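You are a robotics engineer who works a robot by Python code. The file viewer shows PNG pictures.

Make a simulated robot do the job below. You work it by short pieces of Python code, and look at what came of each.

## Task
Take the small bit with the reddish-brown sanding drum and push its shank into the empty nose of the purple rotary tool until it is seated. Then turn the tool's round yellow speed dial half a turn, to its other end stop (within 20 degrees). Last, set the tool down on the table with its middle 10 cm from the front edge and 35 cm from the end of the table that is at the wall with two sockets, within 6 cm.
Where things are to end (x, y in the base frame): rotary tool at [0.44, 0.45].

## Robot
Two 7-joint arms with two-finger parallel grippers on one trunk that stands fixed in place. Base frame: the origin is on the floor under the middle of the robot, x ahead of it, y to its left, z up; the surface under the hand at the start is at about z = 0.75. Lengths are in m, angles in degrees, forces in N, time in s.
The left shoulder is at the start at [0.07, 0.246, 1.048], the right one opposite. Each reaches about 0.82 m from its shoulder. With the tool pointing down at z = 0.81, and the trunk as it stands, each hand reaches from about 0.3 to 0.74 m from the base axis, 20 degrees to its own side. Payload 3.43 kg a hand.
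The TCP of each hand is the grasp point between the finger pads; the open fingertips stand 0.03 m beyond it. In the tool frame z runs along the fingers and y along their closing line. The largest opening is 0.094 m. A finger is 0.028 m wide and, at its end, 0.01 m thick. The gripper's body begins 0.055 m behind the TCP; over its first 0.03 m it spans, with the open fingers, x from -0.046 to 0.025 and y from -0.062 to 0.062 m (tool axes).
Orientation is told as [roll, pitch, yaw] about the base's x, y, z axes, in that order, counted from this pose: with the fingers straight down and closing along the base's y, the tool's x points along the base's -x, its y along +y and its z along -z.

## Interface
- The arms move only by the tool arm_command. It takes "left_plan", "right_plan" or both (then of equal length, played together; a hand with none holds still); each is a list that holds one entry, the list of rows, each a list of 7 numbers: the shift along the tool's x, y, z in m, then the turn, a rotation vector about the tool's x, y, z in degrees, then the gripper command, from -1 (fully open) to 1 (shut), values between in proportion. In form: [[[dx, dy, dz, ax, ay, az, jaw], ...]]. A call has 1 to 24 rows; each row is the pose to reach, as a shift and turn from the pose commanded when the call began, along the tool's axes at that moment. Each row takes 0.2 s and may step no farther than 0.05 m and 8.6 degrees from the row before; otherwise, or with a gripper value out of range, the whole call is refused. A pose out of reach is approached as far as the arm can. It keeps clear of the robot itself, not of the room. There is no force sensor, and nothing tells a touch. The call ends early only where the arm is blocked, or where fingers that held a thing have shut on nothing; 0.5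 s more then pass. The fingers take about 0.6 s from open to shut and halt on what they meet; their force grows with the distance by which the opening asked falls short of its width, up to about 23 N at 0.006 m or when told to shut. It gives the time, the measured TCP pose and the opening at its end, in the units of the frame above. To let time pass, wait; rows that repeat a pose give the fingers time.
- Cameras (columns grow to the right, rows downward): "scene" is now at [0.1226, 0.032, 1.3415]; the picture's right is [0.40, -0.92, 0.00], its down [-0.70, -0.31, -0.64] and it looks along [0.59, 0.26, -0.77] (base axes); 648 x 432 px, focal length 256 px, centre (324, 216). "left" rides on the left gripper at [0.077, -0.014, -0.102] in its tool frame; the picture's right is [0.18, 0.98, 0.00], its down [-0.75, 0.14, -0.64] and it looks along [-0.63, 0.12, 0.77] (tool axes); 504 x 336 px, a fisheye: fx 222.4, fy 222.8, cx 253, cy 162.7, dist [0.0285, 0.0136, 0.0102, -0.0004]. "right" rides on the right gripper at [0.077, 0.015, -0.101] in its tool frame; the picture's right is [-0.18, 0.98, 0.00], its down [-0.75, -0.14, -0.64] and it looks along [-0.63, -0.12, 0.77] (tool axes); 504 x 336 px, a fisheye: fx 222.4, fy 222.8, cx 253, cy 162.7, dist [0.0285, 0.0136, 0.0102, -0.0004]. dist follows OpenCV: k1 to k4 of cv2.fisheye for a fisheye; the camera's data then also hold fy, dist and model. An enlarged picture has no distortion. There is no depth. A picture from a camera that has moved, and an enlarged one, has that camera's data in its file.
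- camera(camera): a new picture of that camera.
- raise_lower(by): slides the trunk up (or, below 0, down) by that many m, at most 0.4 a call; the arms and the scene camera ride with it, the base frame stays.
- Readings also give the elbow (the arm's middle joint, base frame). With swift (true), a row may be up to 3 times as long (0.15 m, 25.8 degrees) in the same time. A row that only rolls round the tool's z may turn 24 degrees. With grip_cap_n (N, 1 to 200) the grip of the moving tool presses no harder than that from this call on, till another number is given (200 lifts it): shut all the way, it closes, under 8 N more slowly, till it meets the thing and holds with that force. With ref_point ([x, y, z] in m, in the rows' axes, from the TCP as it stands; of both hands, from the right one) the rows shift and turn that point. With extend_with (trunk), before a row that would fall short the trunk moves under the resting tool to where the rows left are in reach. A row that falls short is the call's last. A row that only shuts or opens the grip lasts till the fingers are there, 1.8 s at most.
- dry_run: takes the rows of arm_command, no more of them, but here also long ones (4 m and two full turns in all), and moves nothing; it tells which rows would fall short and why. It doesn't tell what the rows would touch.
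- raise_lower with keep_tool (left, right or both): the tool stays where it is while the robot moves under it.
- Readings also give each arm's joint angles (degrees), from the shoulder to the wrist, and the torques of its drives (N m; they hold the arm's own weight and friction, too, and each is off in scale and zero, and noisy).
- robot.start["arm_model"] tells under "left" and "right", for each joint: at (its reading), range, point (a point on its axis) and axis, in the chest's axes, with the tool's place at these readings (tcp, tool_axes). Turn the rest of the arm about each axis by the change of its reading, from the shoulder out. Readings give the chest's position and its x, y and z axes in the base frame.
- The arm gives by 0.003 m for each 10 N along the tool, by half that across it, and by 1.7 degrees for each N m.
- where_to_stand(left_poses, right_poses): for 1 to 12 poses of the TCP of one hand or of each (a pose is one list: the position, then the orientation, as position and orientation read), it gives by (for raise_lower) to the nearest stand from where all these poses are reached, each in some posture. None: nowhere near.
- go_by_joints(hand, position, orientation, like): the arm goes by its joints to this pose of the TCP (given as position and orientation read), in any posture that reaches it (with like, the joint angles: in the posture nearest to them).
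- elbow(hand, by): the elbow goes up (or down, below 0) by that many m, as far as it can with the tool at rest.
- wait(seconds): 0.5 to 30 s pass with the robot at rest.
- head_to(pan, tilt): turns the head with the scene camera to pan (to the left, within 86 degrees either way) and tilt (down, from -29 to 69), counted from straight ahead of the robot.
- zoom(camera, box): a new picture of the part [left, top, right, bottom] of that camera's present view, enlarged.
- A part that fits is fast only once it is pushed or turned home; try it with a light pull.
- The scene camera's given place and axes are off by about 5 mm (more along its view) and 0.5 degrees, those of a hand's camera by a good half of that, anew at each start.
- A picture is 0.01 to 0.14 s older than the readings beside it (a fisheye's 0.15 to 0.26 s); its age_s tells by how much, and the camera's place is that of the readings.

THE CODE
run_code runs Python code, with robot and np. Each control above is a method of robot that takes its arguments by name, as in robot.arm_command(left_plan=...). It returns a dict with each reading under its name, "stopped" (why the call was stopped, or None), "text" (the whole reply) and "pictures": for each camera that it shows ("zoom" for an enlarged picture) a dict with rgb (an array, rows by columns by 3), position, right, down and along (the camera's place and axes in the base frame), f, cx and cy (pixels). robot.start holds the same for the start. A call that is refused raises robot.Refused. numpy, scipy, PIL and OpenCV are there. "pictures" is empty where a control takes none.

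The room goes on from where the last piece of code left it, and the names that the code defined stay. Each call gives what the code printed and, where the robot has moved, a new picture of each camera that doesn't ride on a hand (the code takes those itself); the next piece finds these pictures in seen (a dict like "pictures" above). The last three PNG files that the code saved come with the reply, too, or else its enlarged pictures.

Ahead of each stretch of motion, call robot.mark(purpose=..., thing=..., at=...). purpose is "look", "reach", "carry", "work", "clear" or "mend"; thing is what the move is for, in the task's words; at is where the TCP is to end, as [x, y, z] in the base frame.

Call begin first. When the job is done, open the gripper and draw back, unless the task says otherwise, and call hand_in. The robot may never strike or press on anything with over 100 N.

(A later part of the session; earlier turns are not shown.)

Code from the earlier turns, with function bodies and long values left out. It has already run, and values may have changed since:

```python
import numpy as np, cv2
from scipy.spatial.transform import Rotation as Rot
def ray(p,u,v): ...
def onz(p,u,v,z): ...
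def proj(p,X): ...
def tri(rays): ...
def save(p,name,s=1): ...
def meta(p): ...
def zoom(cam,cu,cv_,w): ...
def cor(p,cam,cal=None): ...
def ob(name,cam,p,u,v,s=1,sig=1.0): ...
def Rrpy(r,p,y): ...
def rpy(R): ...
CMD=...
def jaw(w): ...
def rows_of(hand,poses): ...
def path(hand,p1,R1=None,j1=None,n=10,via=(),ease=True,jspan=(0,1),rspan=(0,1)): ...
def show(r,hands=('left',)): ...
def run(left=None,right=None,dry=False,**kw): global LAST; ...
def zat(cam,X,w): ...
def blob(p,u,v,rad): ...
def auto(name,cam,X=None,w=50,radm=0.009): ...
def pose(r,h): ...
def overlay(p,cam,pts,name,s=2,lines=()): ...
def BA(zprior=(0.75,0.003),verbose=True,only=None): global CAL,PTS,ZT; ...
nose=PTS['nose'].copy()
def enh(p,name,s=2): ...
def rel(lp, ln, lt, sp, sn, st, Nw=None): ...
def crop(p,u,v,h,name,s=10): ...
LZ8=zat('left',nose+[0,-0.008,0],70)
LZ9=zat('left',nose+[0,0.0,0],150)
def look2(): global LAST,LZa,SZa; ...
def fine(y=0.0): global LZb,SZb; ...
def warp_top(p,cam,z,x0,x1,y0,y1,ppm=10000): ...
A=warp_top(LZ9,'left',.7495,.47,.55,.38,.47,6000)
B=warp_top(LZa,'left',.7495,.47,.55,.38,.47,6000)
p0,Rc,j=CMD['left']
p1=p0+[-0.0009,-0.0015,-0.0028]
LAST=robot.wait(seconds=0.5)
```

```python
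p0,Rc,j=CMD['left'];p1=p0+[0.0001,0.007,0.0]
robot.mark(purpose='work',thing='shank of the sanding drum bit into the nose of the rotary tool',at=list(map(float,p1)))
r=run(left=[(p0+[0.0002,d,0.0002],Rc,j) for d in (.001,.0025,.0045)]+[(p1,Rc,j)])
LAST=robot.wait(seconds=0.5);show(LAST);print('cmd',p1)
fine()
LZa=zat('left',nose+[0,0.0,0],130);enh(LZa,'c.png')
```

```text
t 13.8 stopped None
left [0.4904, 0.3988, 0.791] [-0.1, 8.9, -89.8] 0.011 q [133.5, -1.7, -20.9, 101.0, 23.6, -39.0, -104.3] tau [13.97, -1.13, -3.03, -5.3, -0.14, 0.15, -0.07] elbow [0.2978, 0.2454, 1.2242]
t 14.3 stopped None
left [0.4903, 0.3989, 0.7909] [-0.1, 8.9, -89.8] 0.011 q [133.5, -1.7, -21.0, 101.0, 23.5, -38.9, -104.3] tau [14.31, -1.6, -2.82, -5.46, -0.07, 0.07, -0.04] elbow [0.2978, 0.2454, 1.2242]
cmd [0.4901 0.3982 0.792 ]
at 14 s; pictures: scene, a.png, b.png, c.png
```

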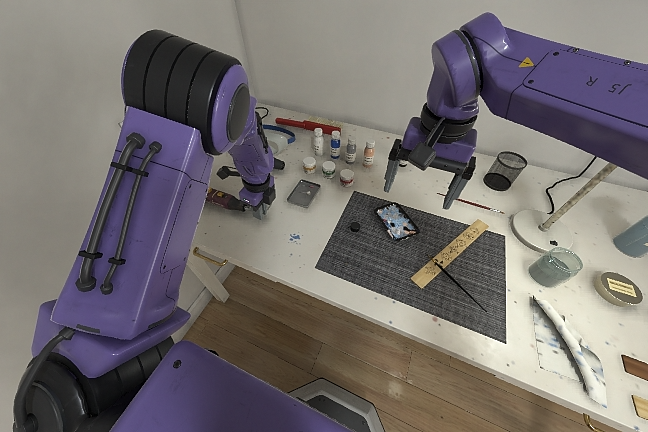

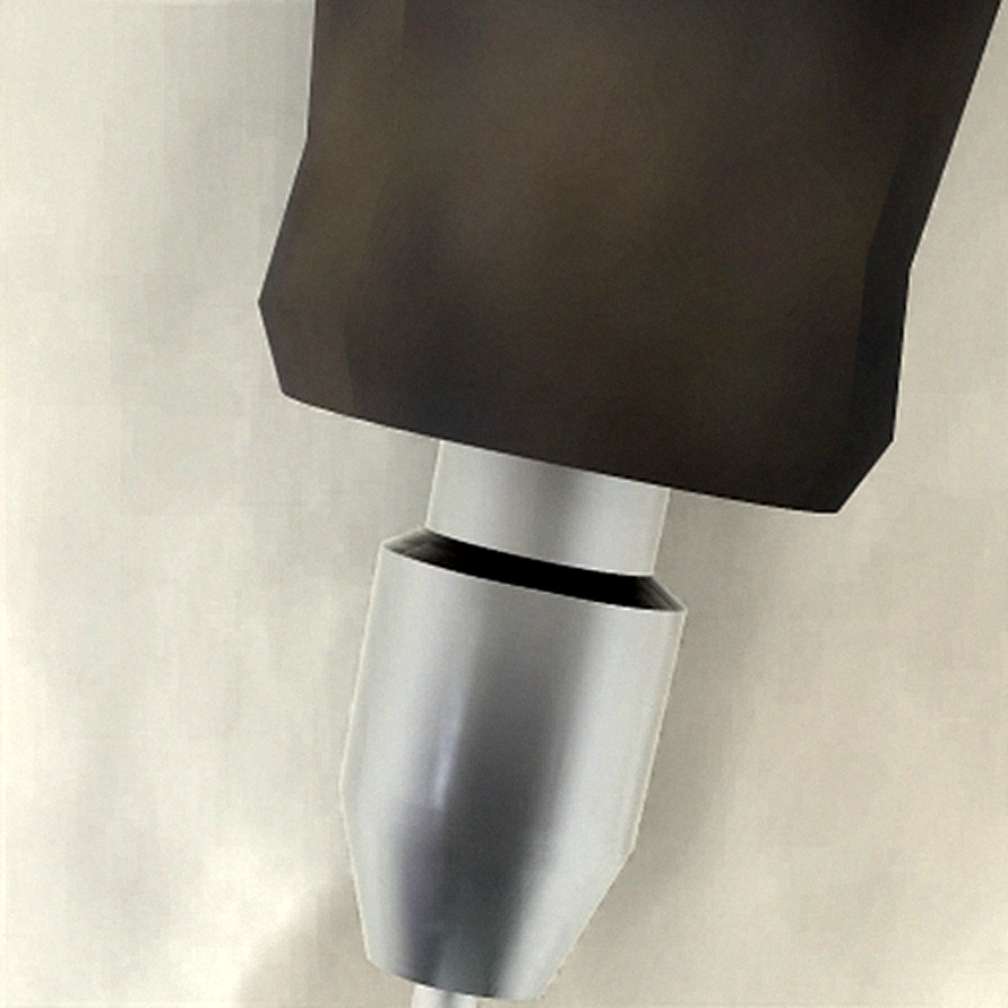

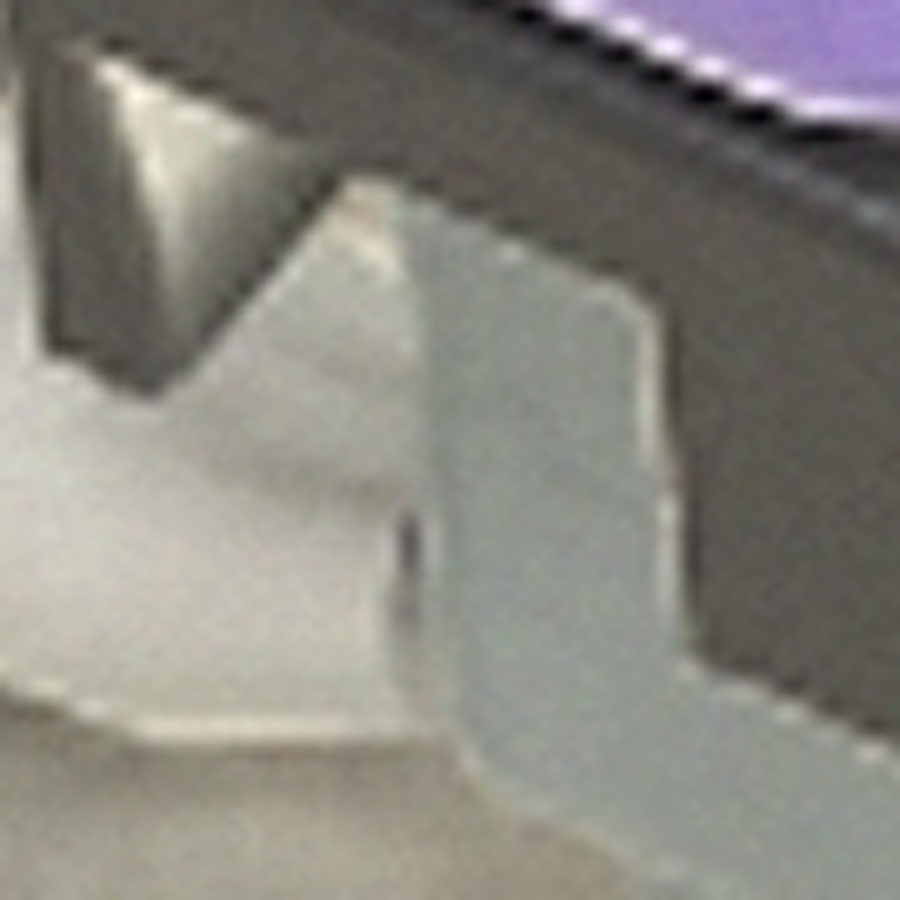

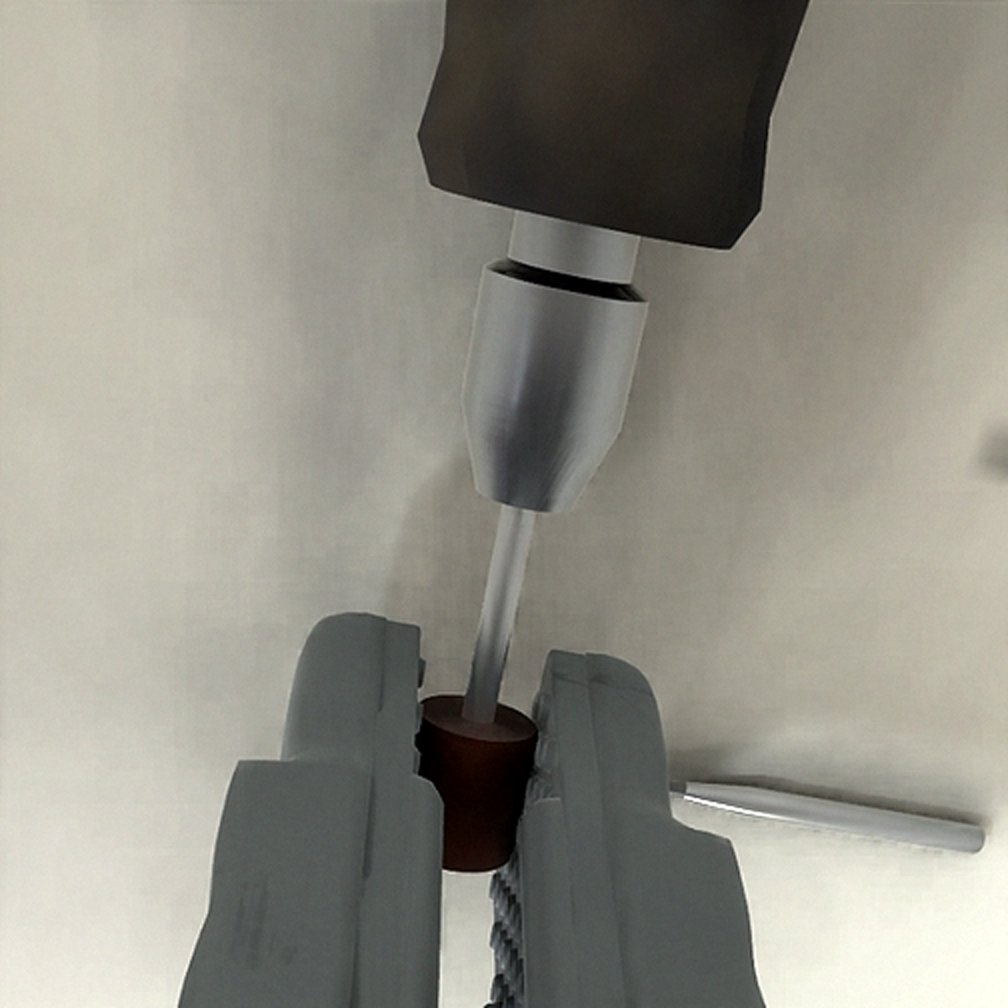

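```python
BOX=[188,45,318,132]
def lk(name='a.png'):
    p=robot.zoom(camera='left',box=BOX)['pictures']['zoom'];enh(p,name);return p
def imark(p):
    q=cor(p,'scene');u,v=proj(q,PTS['Imark']);g=p['rgb'].astype(float).min(2);yy,xx=np.mgrid[:g.shape[0],:g.shape[1]]
    m=(np.abs(xx-u+12)<30)&(np.abs(yy-v+4)<15);w=np.clip(g-0.6*g[m].max(),0,None)*m
    return onz(q,(w*xx).sum()/w.sum()+.5,(w*yy).sum()/w.sum()+.5,PTS['Imark'][2])-PTS['Imark']
K0=lk();print(imark(zoom('scene',240,203,72)))
p0,Rc,j=CMD['left'];p1=p0+[0.0002,0.011,0.0003]
robot.mark(purpose='work',thing='shank of the sanding drum bit into the nose of the rotary tool',at=list(map(float,p1)))
r=run(left=path('left',p1,n=5))
LAST=robot.wait(seconds=0.5);show(LAST);print('cmd',p1)
K1=lk();SZa=zoom('scene',240,203,72);save(SZa,'b.png',2);print(imark(SZa))
```

```text
[0.0001 0.0036 0.    ]
t 15.7 stopped None
left [0.4899, 0.4091, 0.792] [-0.1, 9.0, -89.8] 0.011 q [133.2, -0.3, -21.7, 100.2, 23.0, -39.2, -105.0] tau [14.18, -0.91, -3.53, -5.71, -0.26, 0.21, -0.1] elbow [0.2978, 0.2575, 1.2247]
t 16.2 stopped None
left [0.4899, 0.4092, 0.792] [-0.1, 9.0, -89.8] 0.011 q [133.2, -0.3, -21.8, 100.2, 22.9, -39.2, -105.1] tau [14.86, -1.5, -3.52, -5.35, -0.22, 0.15, -0.09] elbow [0.2978, 0.2575, 1.2247]
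cmd [0.4903 0.4092 0.7923]
[0.0006 0.0088 0.    ]
at 16 s; pictures: scene, a.png, b.png
```

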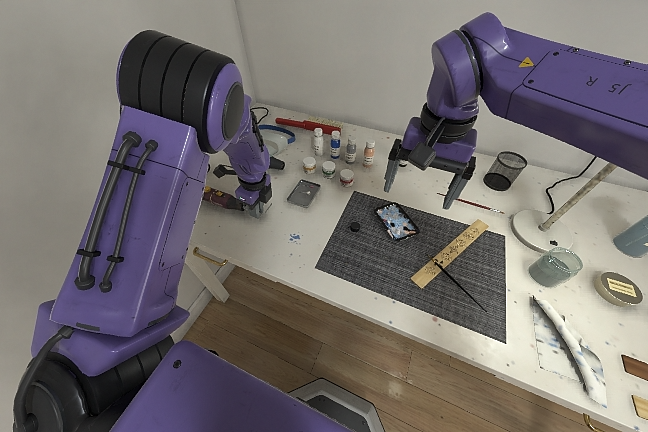

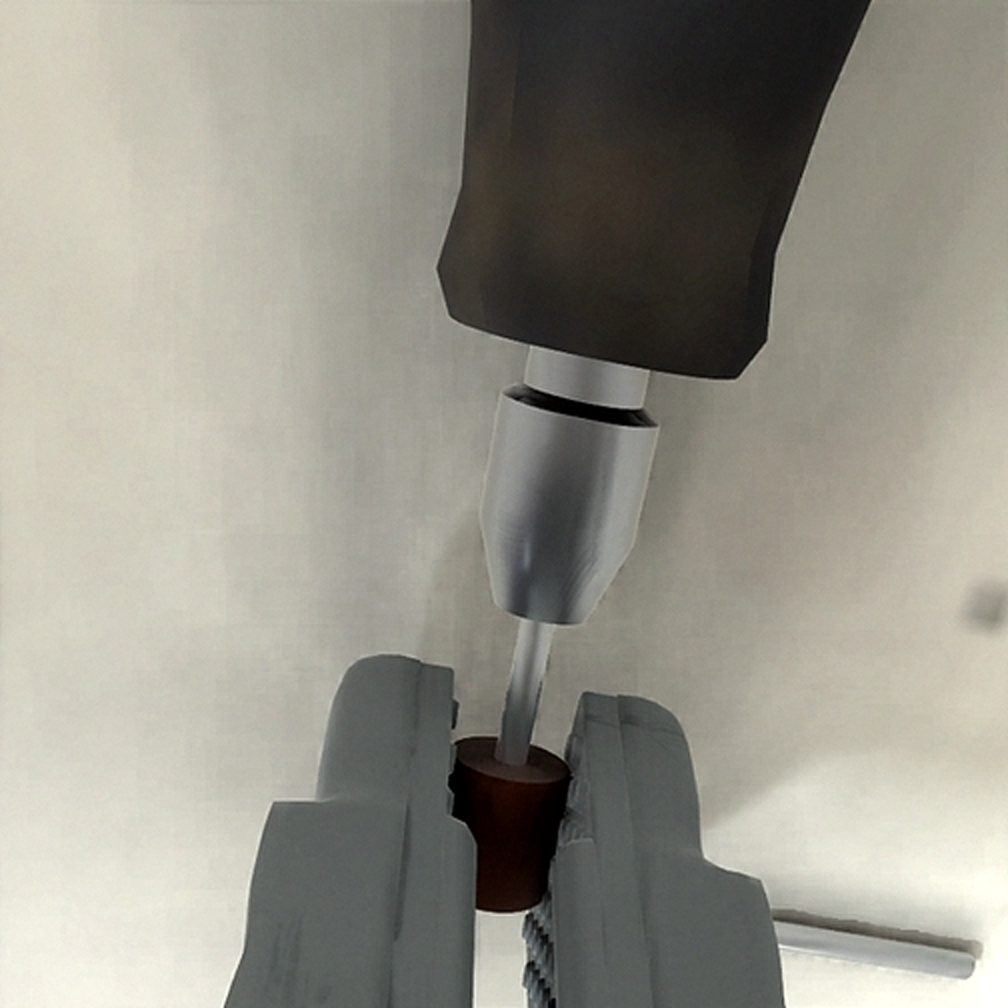

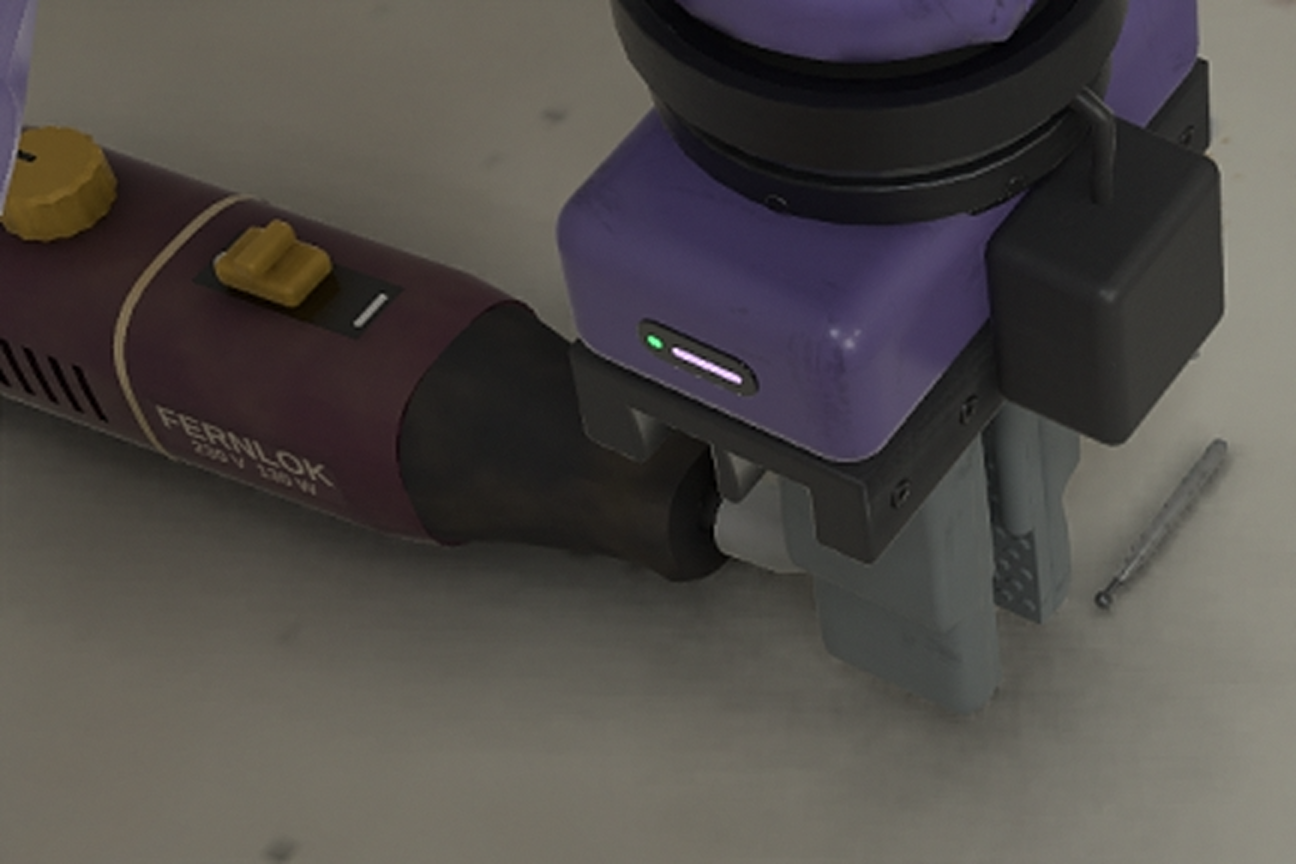

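```python
p0,Rc,j=CMD['left'];p1=p0+[0,-0.005,0]
robot.mark(purpose='work',thing='light pull on the sanding drum bit',at=list(map(float,p1)))
r=run(left=path('left',p1,n=3))
LAST=robot.wait(seconds=0.5);show(LAST);print('cmd',p1)
K2=lk();SZa=zoom('scene',240,203,72);save(SZa,'b.png',2);print(imark(SZa))
```

```text
t 17.1 stopped None
left [0.4915, 0.4043, 0.7907] [-0.2, 9.2, -89.7] 0.011 q [133.4, -1.1, -21.3, 100.7, 23.0, -39.0, -104.4] tau [14.18, -2.05, -2.08, -5.22, 0.14, -0.04, -0.05] elbow [0.2978, 0.2502, 1.2279]
t 17.6 stopped None
left [0.4915, 0.4042, 0.7907] [-0.2, 9.2, -89.8] 0.011 q [133.4, -1.1, -21.3, 100.7, 23.0, -39.0, -104.4] tau [14.69, -1.96, -1.97, -5.24, 0.16, -0.01, -0.09] elbow [0.2978, 0.2502, 1.2279]
cmd [0.4903 0.4042 0.7923]
[0.0001 0.0031 0.    ]
at 18 s; pictures: scene, a.png, b.png
```

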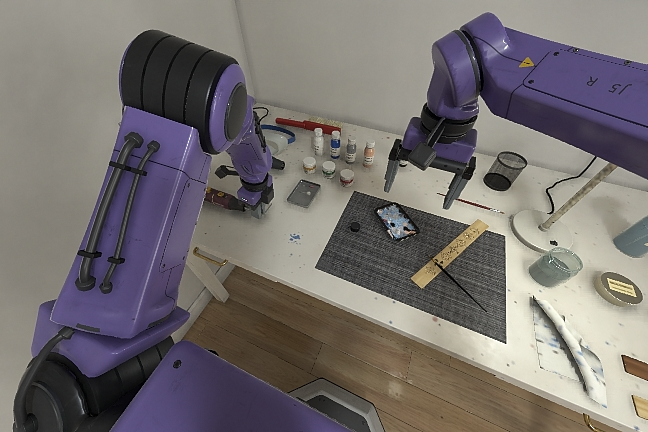

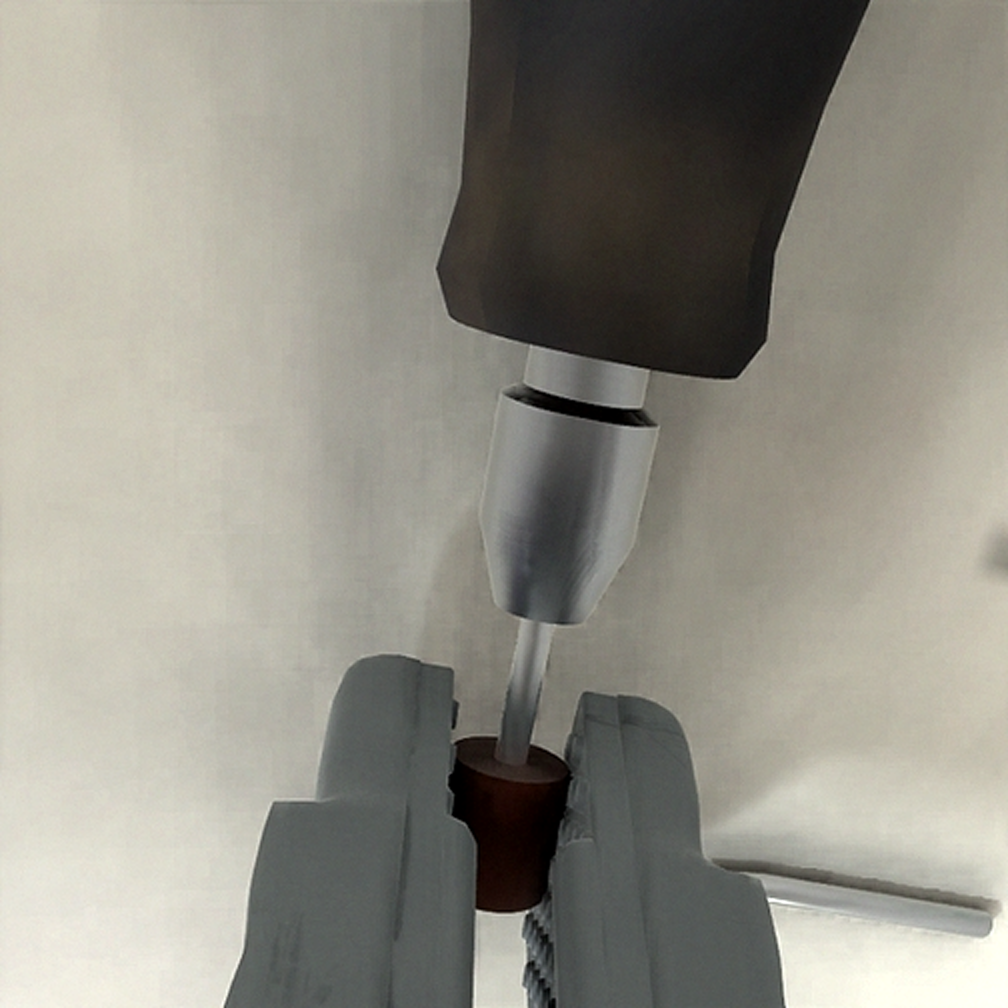

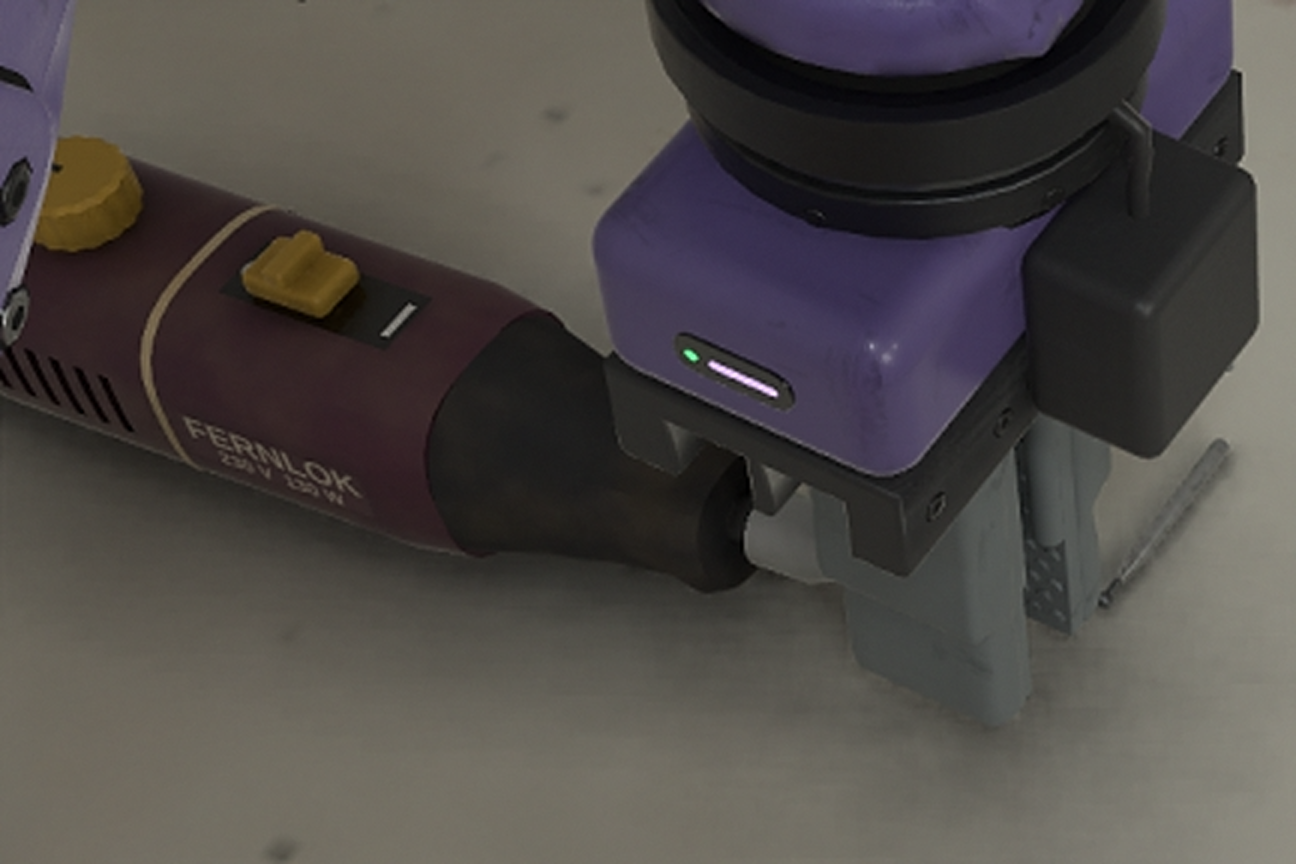

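```python
K3=robot.zoom(camera='left',box=[218,66,302,122])['pictures']['zoom'];print(meta(K3))
ims=[]
for p in (K0,K1,K2,K3):
    q=cor(p,'left');c=q['position']
    ims.append(warp_top(p,'left',c[2]-0.138,c[0]-0.003,c[0]+0.029,c[1]-0.055,c[1]+0.005,14000))
save(np.clip(np.hstack(ims[:3])*2.0,0,255).astype(np.uint8),'a.png');enh(K3,'b.png')
d=K1['rgb'].astype(int)-K2['rgb'].astype(int);save(np.clip(128+4*d,0,255).astype(np.uint8),'c.png',2)
q=cor(K2,'left');z=q['position'][2]-.138
print(onz(q,538/2,616/2,z)-onz(q,513/2,758/2,z))
```

```text
{'position': array([0.4765, 0.4644, 0.9054]), 'right': array([0.982 , 0.1867, 0.0267]), 'down': array([ 0.1466, -0.8448,  0.5147]), 'along': array([ 0.1186, -0.5015, -0.857 ]), 'f': 1241.6, 'cx': 209.0, 'cy': 656.6, 'age_s': 0.23, 'rgb': (504, 504, 3)}
[-0.0003  0.0134  0.    ]
at 18 s; pictures: a.png, b.png, c.png
```

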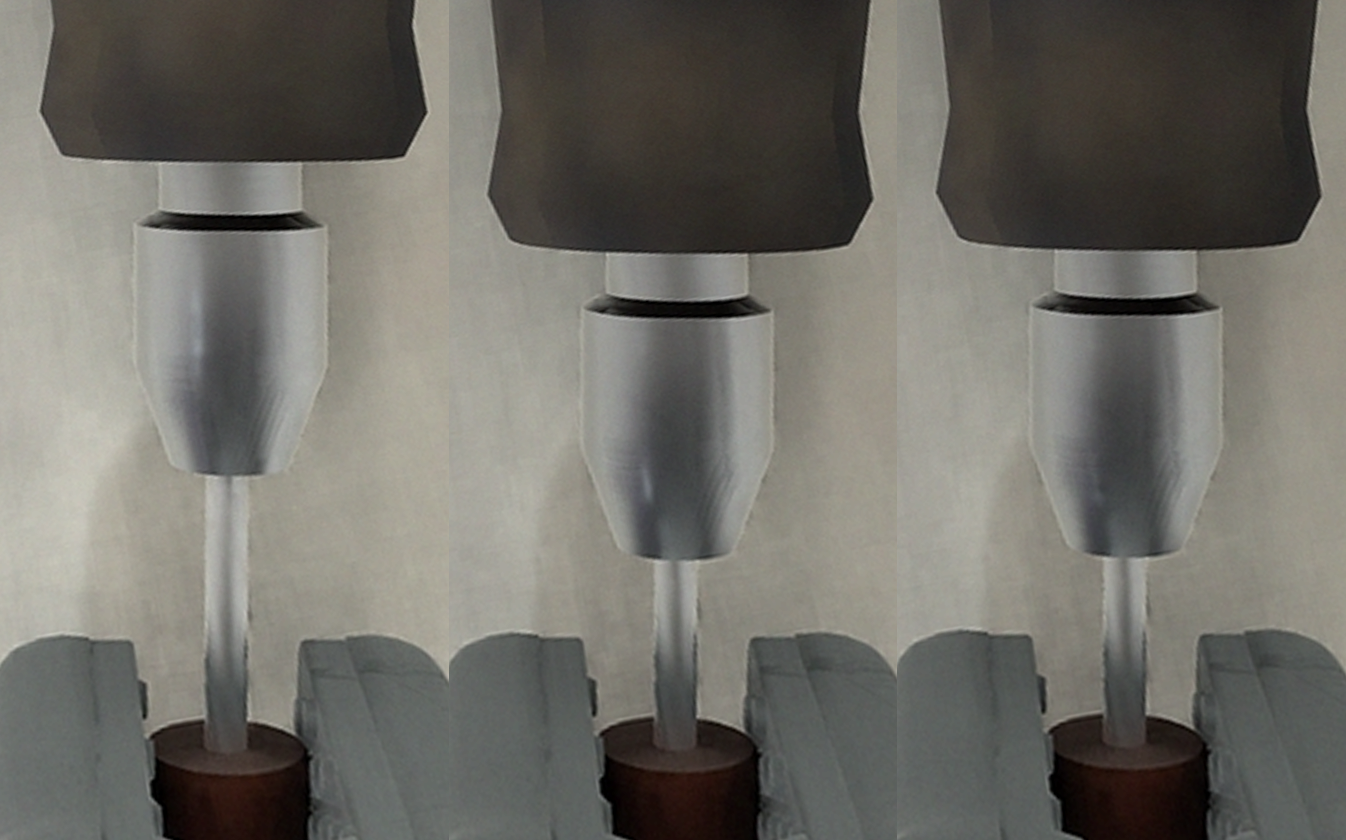

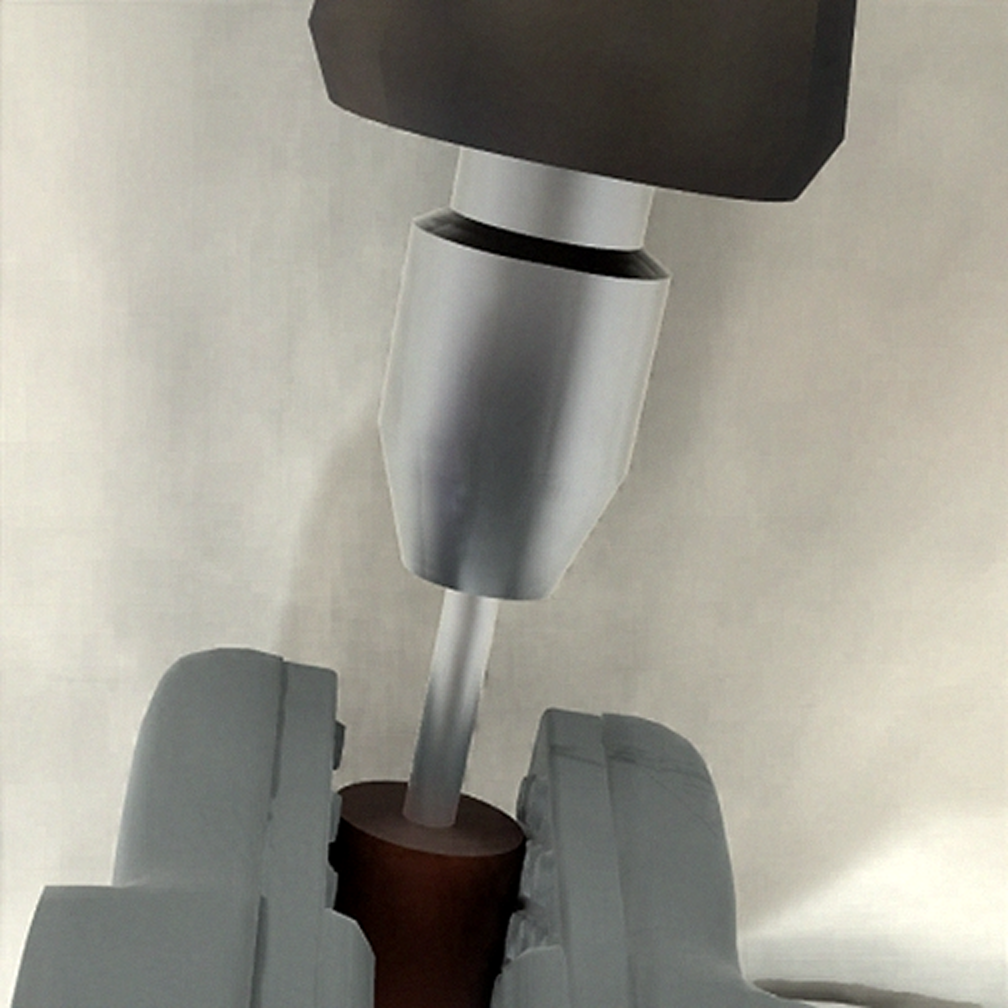

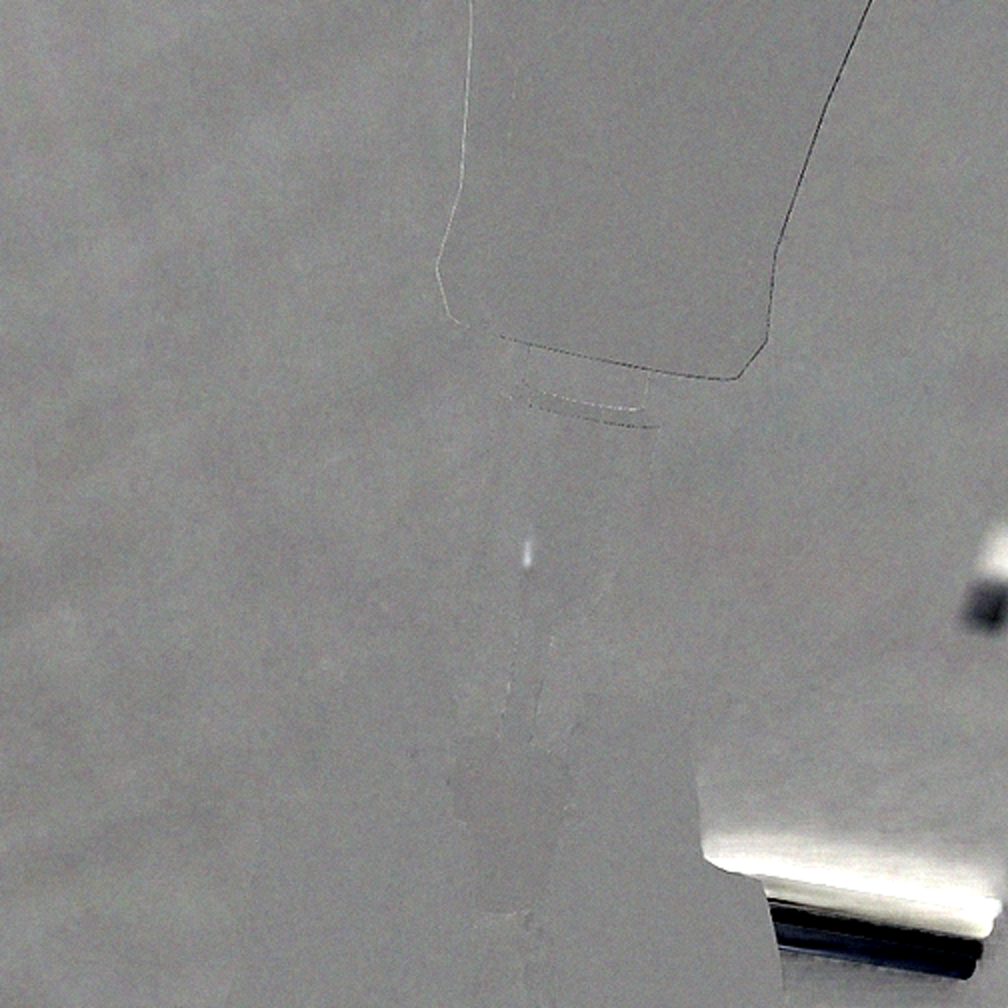

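```python
p0,Rc,j=CMD['left']
robot.mark(purpose='clear',thing='sanding drum bit seated in the rotary tool',at=list(map(float,p0)))
r=run(left=[(p0,Rc,jaw(0.034))])
LAST=robot.wait(seconds=0.5);show(LAST)
K4=robot.zoom(camera='left',box=[218,66,302,122])['pictures']['zoom'];enh(K4,'a.png')
d=K4['rgb'].astype(int)-K3['rgb'].astype(int);save(np.clip(128+3*d,0,255).astype(np.uint8),'b.png',2)
SZa=zoom('scene',240,203,72);print(imark(SZa))
```

```text
t 18.2 stopped None
left [0.4917, 0.404, 0.7904] [-0.2, 9.2, -89.8] 0.0338 q [133.4, -1.1, -21.3, 100.6, 23.0, -39.0, -104.4] tau [14.76, -1.02, -3.02, -5.76, -0.04, -0.04, -0.05] elbow [0.3001, 0.2518, 1.2257]
t 18.7 stopped None
left [0.4917, 0.4042, 0.7905] [-0.2, 9.2, -89.8] 0.0338 q [133.4, -1.0, -21.3, 100.6, 23.0, -39.0, -104.4] tau [14.94, -1.17, -3.2, -5.31, -0.06, 0.06, -0.06] elbow [0.3012, 0.25, 1.2279]
[0.0002 0.0032 0.    ]
at 19 s; pictures: scene, a.png, b.png
```

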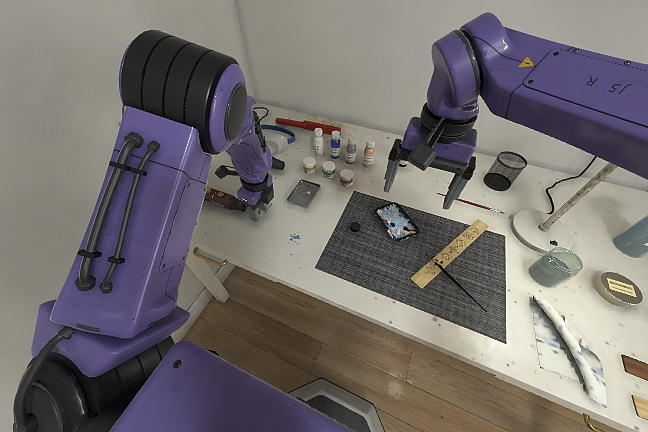

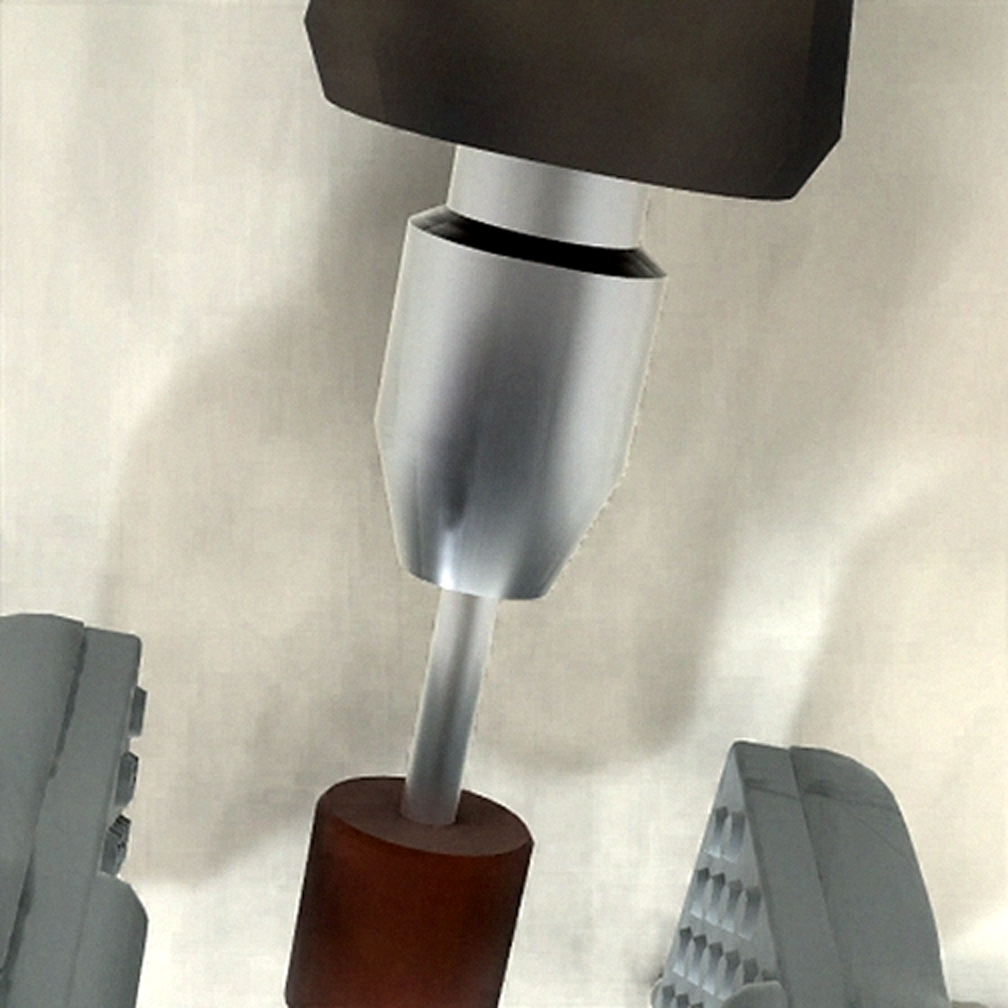

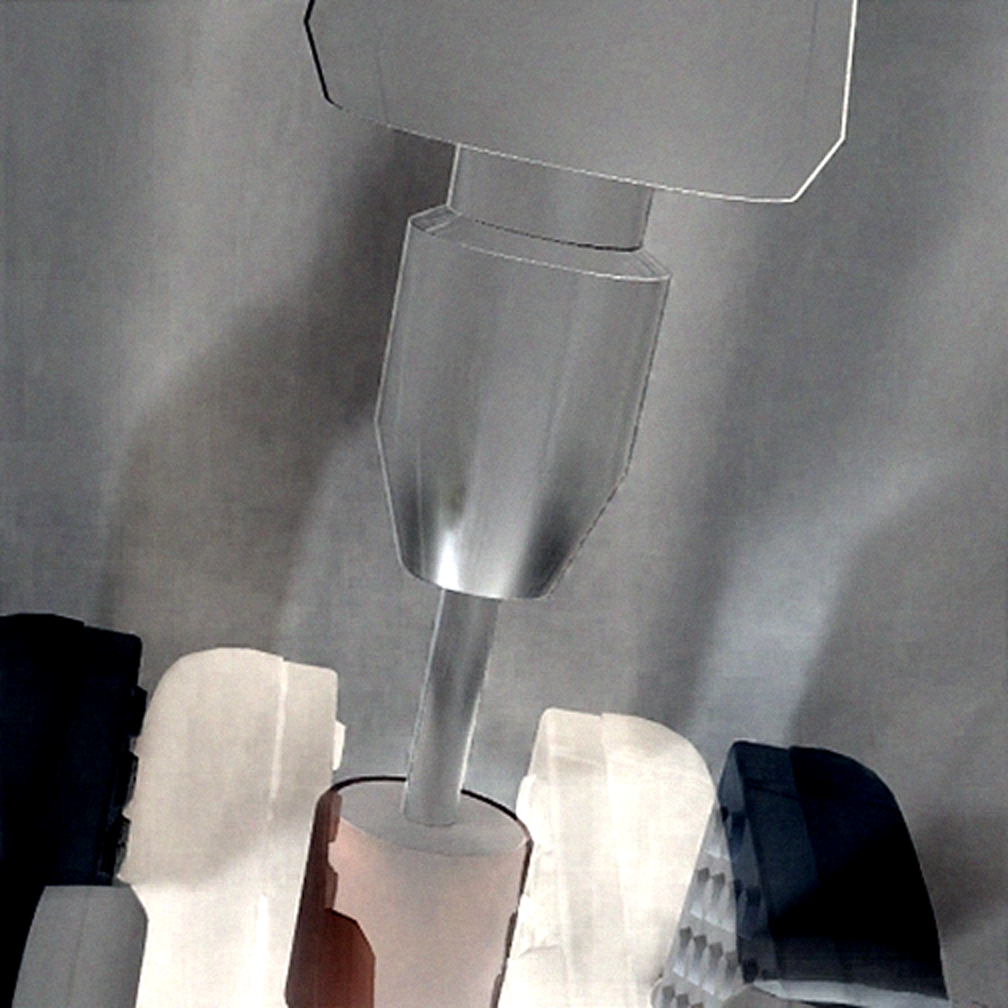

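```python
p0,Rc,j=CMD['left'];p1=p0+[0,-0.005,0]
robot.mark(purpose='work',thing='light pull on the sanding drum bit',at=list(map(float,p1)))
r=run(left=[(p0,Rc,1.0)]+[(p0+[0,-d,0],Rc,1.0) for d in (.001,.003,.005)],grip_cap_n=8)
LAST=robot.wait(seconds=0.5);show(LAST)
K5=robot.zoom(camera='left',box=[218,66,302,122])['pictures']['zoom'];enh(K5,'a.png')
d=K5['rgb'].astype(int)-K4['rgb'].astype(int);save(np.clip(128+3*d,0,255).astype(np.uint8),'b.png',2)
SZa=zoom('scene',240,203,72);print(imark(SZa))
```

```text
t 22.0 stopped None
left [0.4907, 0.401, 0.7935] [-0.3, 9.1, -89.8] 0.0116 q [133.5, -2.0, -21.5, 101.0, 24.5, -39.3, -105.0] tau [16.0, -2.13, -2.43, -5.51, 0.0, 0.1, 0.0] elbow [0.2977, 0.2453, 1.2236]
t 22.6 stopped None
left [0.4907, 0.3992, 0.7923] [-0.3, 8.9, -89.8] 0.0116 q [133.6, -2.1, -21.4, 101.1, 24.5, -39.3, -105.0] tau [15.32, -1.62, -2.84, -5.95, 0.04, 0.02, -0.04] elbow [0.3006, 0.246, 1.2255]
[-0.0006 -0.0017  0.    ]
at 23 s; pictures: scene, a.png, b.png
```

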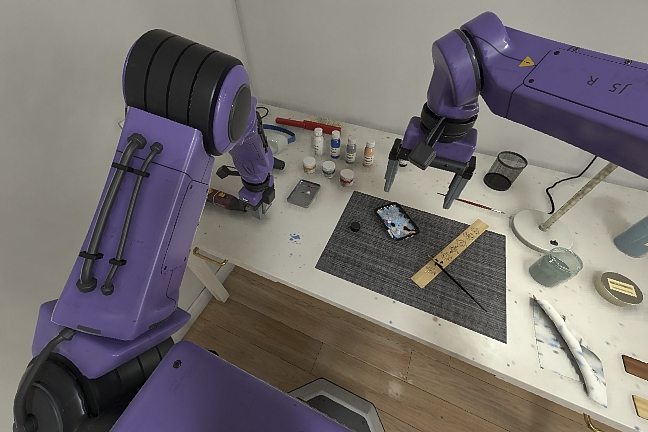

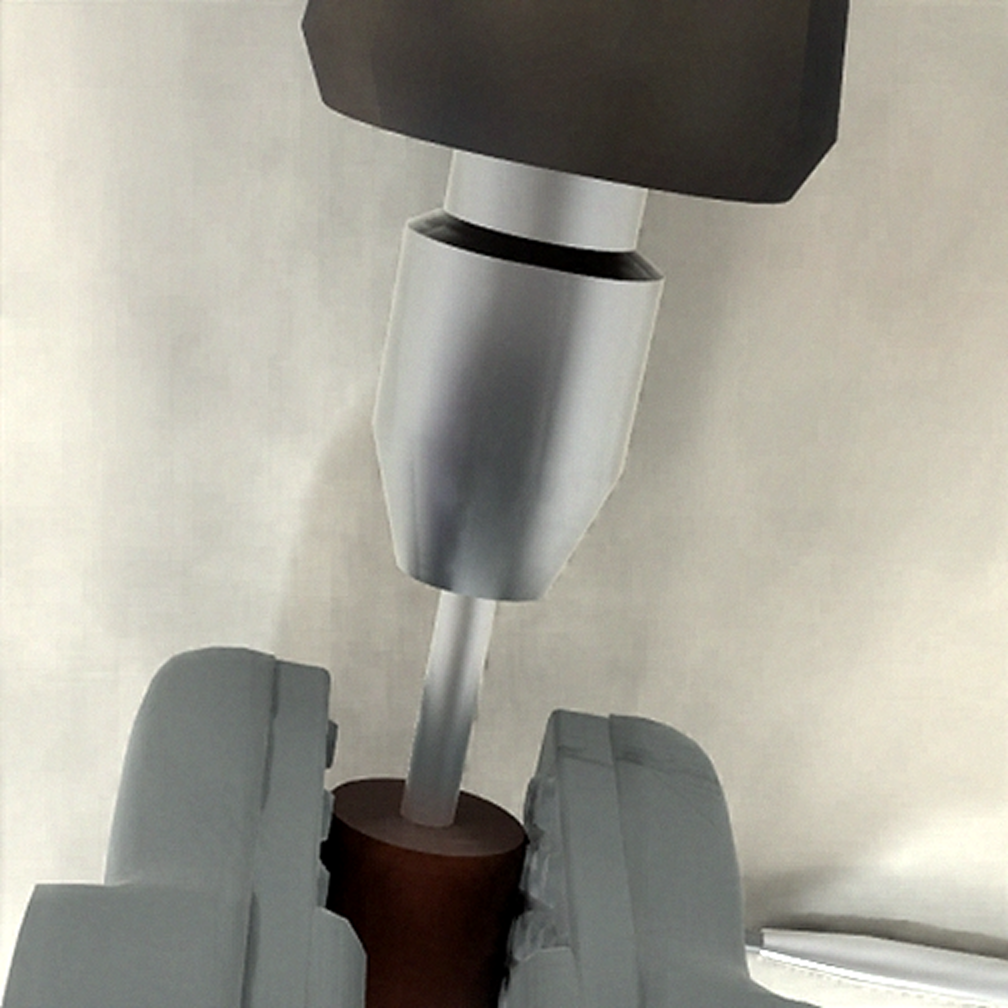

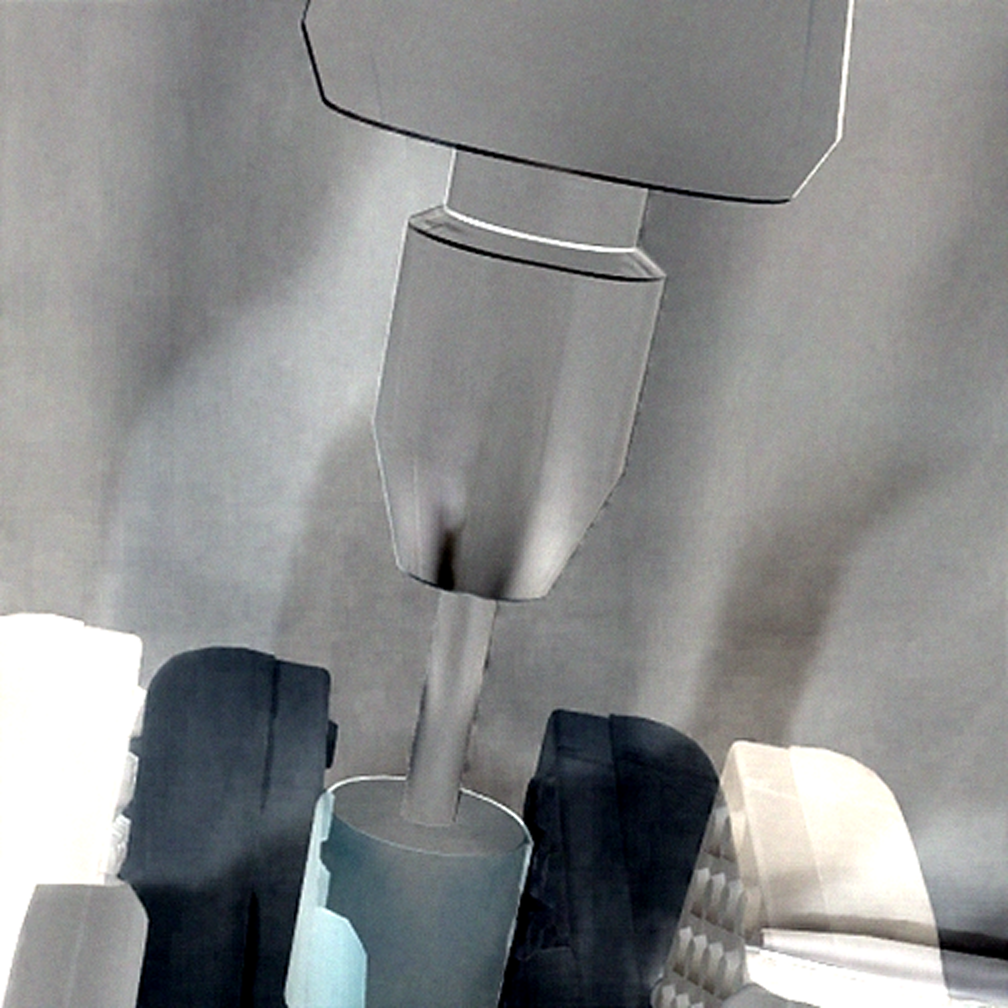

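```python
dial=PTS['dial']+[-0.0007,-0.0017,0];print(dial)
p0,Rc,j=CMD['left']
pd=np.array([dial[0],dial[1],0.8235])
for y0 in (30,20):
  for sg in (-1,1):
    print(y0,sg)
    run(left=[(p0+[0,0,.06],Rc,0),(pd+[0,0,.03],Rrpy(0,0,y0),0),(pd,Rrpy(0,0,y0),0)]+[(pd,Rrpy(0,0,y0+sg*a),0) for a in (45,90,135,160,170,180,185)],dry=True)
```

```text
[0.49   0.5737 0.7999]
30 -1
every row is in reach
30 1
left hand would fall short: row 5, 6 (row 5: joint 7 at its end (1 is at the shoulder); short by 0.0 m and 39.0 degrees; another posture of the arm reaches the last pose; with extend_with the robot looks for a place from which the rows are in reach)
20 -1
every row is in reach
20 1
left hand would fall short: row 5, 6 (row 5: joint 7 at its end (1 is at the shoulder); short by 0.001 m and 50.0 degrees; another posture of the arm reaches the last pose; with extend_with the robot looks for a place from which the rows are in reach)
at 23 s; pictures: scene
```

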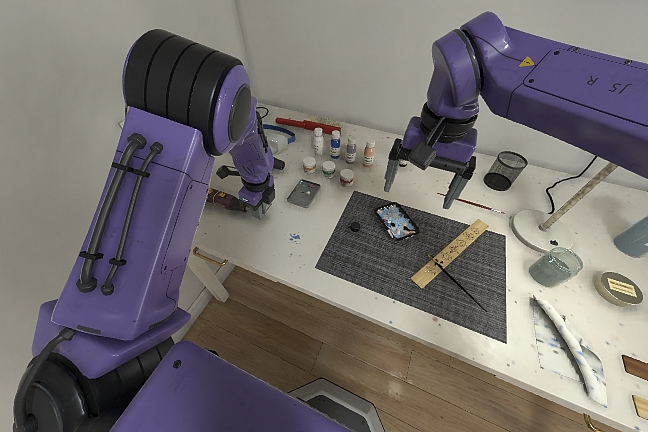

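```python
def rows_of(hand,poses):
    p0,Rc,_=CMD[hand];out=[];prev=np.zeros(3)
    for p,R,j in poses:
        v=np.degrees(Rot.from_matrix(Rc.T@R).as_rotvec());n=np.linalg.norm(v)
        if n>1e-6:
            w=v-360*v/n
            if np.linalg.norm(w-prev)<np.linalg.norm(v-prev): v=w
        prev=v;out.append([*map(float,Rc.T@(p-p0)),*map(float,v),float(j)])
    return out
for y0 in (20,0):
  for sg in (-1,1):
    print(y0,sg)
    run(left=[(p0+[0,0,.06],Rc,0),(pd+[0,0,.03],Rrpy(0,0,y0),0),(pd,Rrpy(0,0,y0),0)]+[(pd,Rrpy(0,0,y0+sg*a),0) for a in (20,40,60,80,100,120,140,160,170,180,185)],dry=True)
```

```text
20 -1
every row is in reach
20 1
every row is in reach
0 -1
every row is in reach
0 1
every row is in reach
at 23 s; pictures: scene
```

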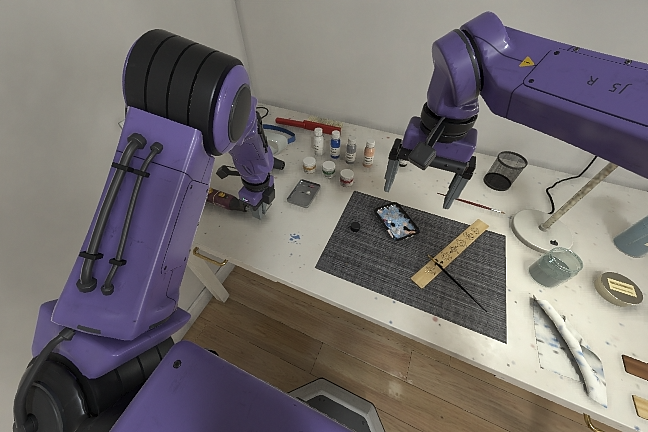

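```python
p0,Rc,j=CMD['left'];jo=jaw(0.034)
CMD['left'][2]=jo
p1=np.array([dial[0],dial[1],0.842])
pl=[(p0,Rc,jo)]+path('left',p1,Rrpy(0,0,20),n=19,via=[p0+[0,-0.005,.08],p0+[0,0.02,.085],p1+[0,0,.035]],rspan=(.11,1))
for p,R,_ in pl[::2]: print(p+R@[0,0,.03],rpy(R))
robot.mark(purpose='reach',thing='yellow speed dial of the rotary tool',at=[float(dial[0]),float(dial[1]),0.8235])
r=run(left=pl,grip_cap_n=200)
LAST=robot.wait(seconds=0.5);show(LAST);print(LAST['text'])
D0=zat('left',dial+[0,0,.005],130);save(D0,'a.png',2)
save(robot.camera(camera='left')['pictures']['left'],'b.png',2)
SZc=zoom('scene',232,200,108);save(SZc,'c.png',2)
```

```text
[0.4903 0.4039 0.7627] [  0.    9.  -89.6]
[0.4903 0.4035 0.7825] [  0.    9.  -89.6]
[0.4899 0.4066 0.8039] [  0.6111   8.5057 -81.3968]
[0.4895 0.4175 0.8219] [  1.3656   7.6331 -69.342 ]
[0.4892 0.4394 0.834 ] [  2.0054   6.4025 -54.8479]
[0.489  0.4715 0.8394] [  2.3257   4.9198 -39.0191]
[0.4889 0.5085 0.8389] [  2.2224   3.3785 -22.9334]
[0.4891 0.5418 0.8336] [ 1.7312  1.9933 -7.6532]
[0.4895 0.564  0.8253] [1.0122 0.9218 5.7565]
[0.4899 0.573  0.8161] [ 0.2907  0.2198 16.2165]
t 27.3 stopped None
left [0.4899, 0.5754, 0.844] [-0.2, -0.1, 19.9] 0.0336 q [123.7, 13.1, -44.6, 74.8, 54.6, -69.3, -18.2] tau [15.37, -4.43, -4.38, -6.27, 0.11, 0.07, -0.02] elbow [0.309, 0.3329, 1.1861]
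t 27.9 stopped None
left [0.4899, 0.5753, 0.8442] [-0.2, -0.2, 19.9] 0.0336 q [123.8, 13.1, -44.6, 74.9, 54.6, -69.3, -18.3] tau [15.2, -4.25, -4.09, -6.5, 0.02, 0.02, -0.04] elbow [0.309, 0.3329, 1.1861]
clock: 27.9
left_position: [0.4899, 0.5753, 0.8442]
left_orientation: [-0.2, -0.2, 19.9]
left_opening: 0.0336
left_joint angles: [123.8, 13.1, -44.6, 74.9, 54.6, -69.3, -18.3]
left_joint torques: [15.2, -4.25, -4.09, -6.5, 0.02, 0.02, -0.04]
left_elbow: [0.309, 0.3329, 1.1861]
right_position: [0.4881, 0.0102, 1.0373]
right_orientation: [0.1, 0.0, 0.0]
right_opening: 0.0942
right_joint angles: [127.1, 10.6, 71.8, 78.1, 93.1, 107.9, -153.3]
right_joint torques: [17.01, 2.1, 6.83, -5.02, -0.09, 0.01, 0.02]
right_elbow: [0.3085, -0.2733, 1.2161]
trunk travel left (down, up): [-0.628, 0.212]
chest position: [0.0006, 0.0002, 1.0489]
chest axes: [[1.0, 0.0, -0.0002], [0.0, 1.0, -0.0002], [0.0002, 0.0002, 1.0]]
head pan, tilt: [23.7, 50.2]
at 28 s; pictures: scene, a.png, b.png, c.png
```

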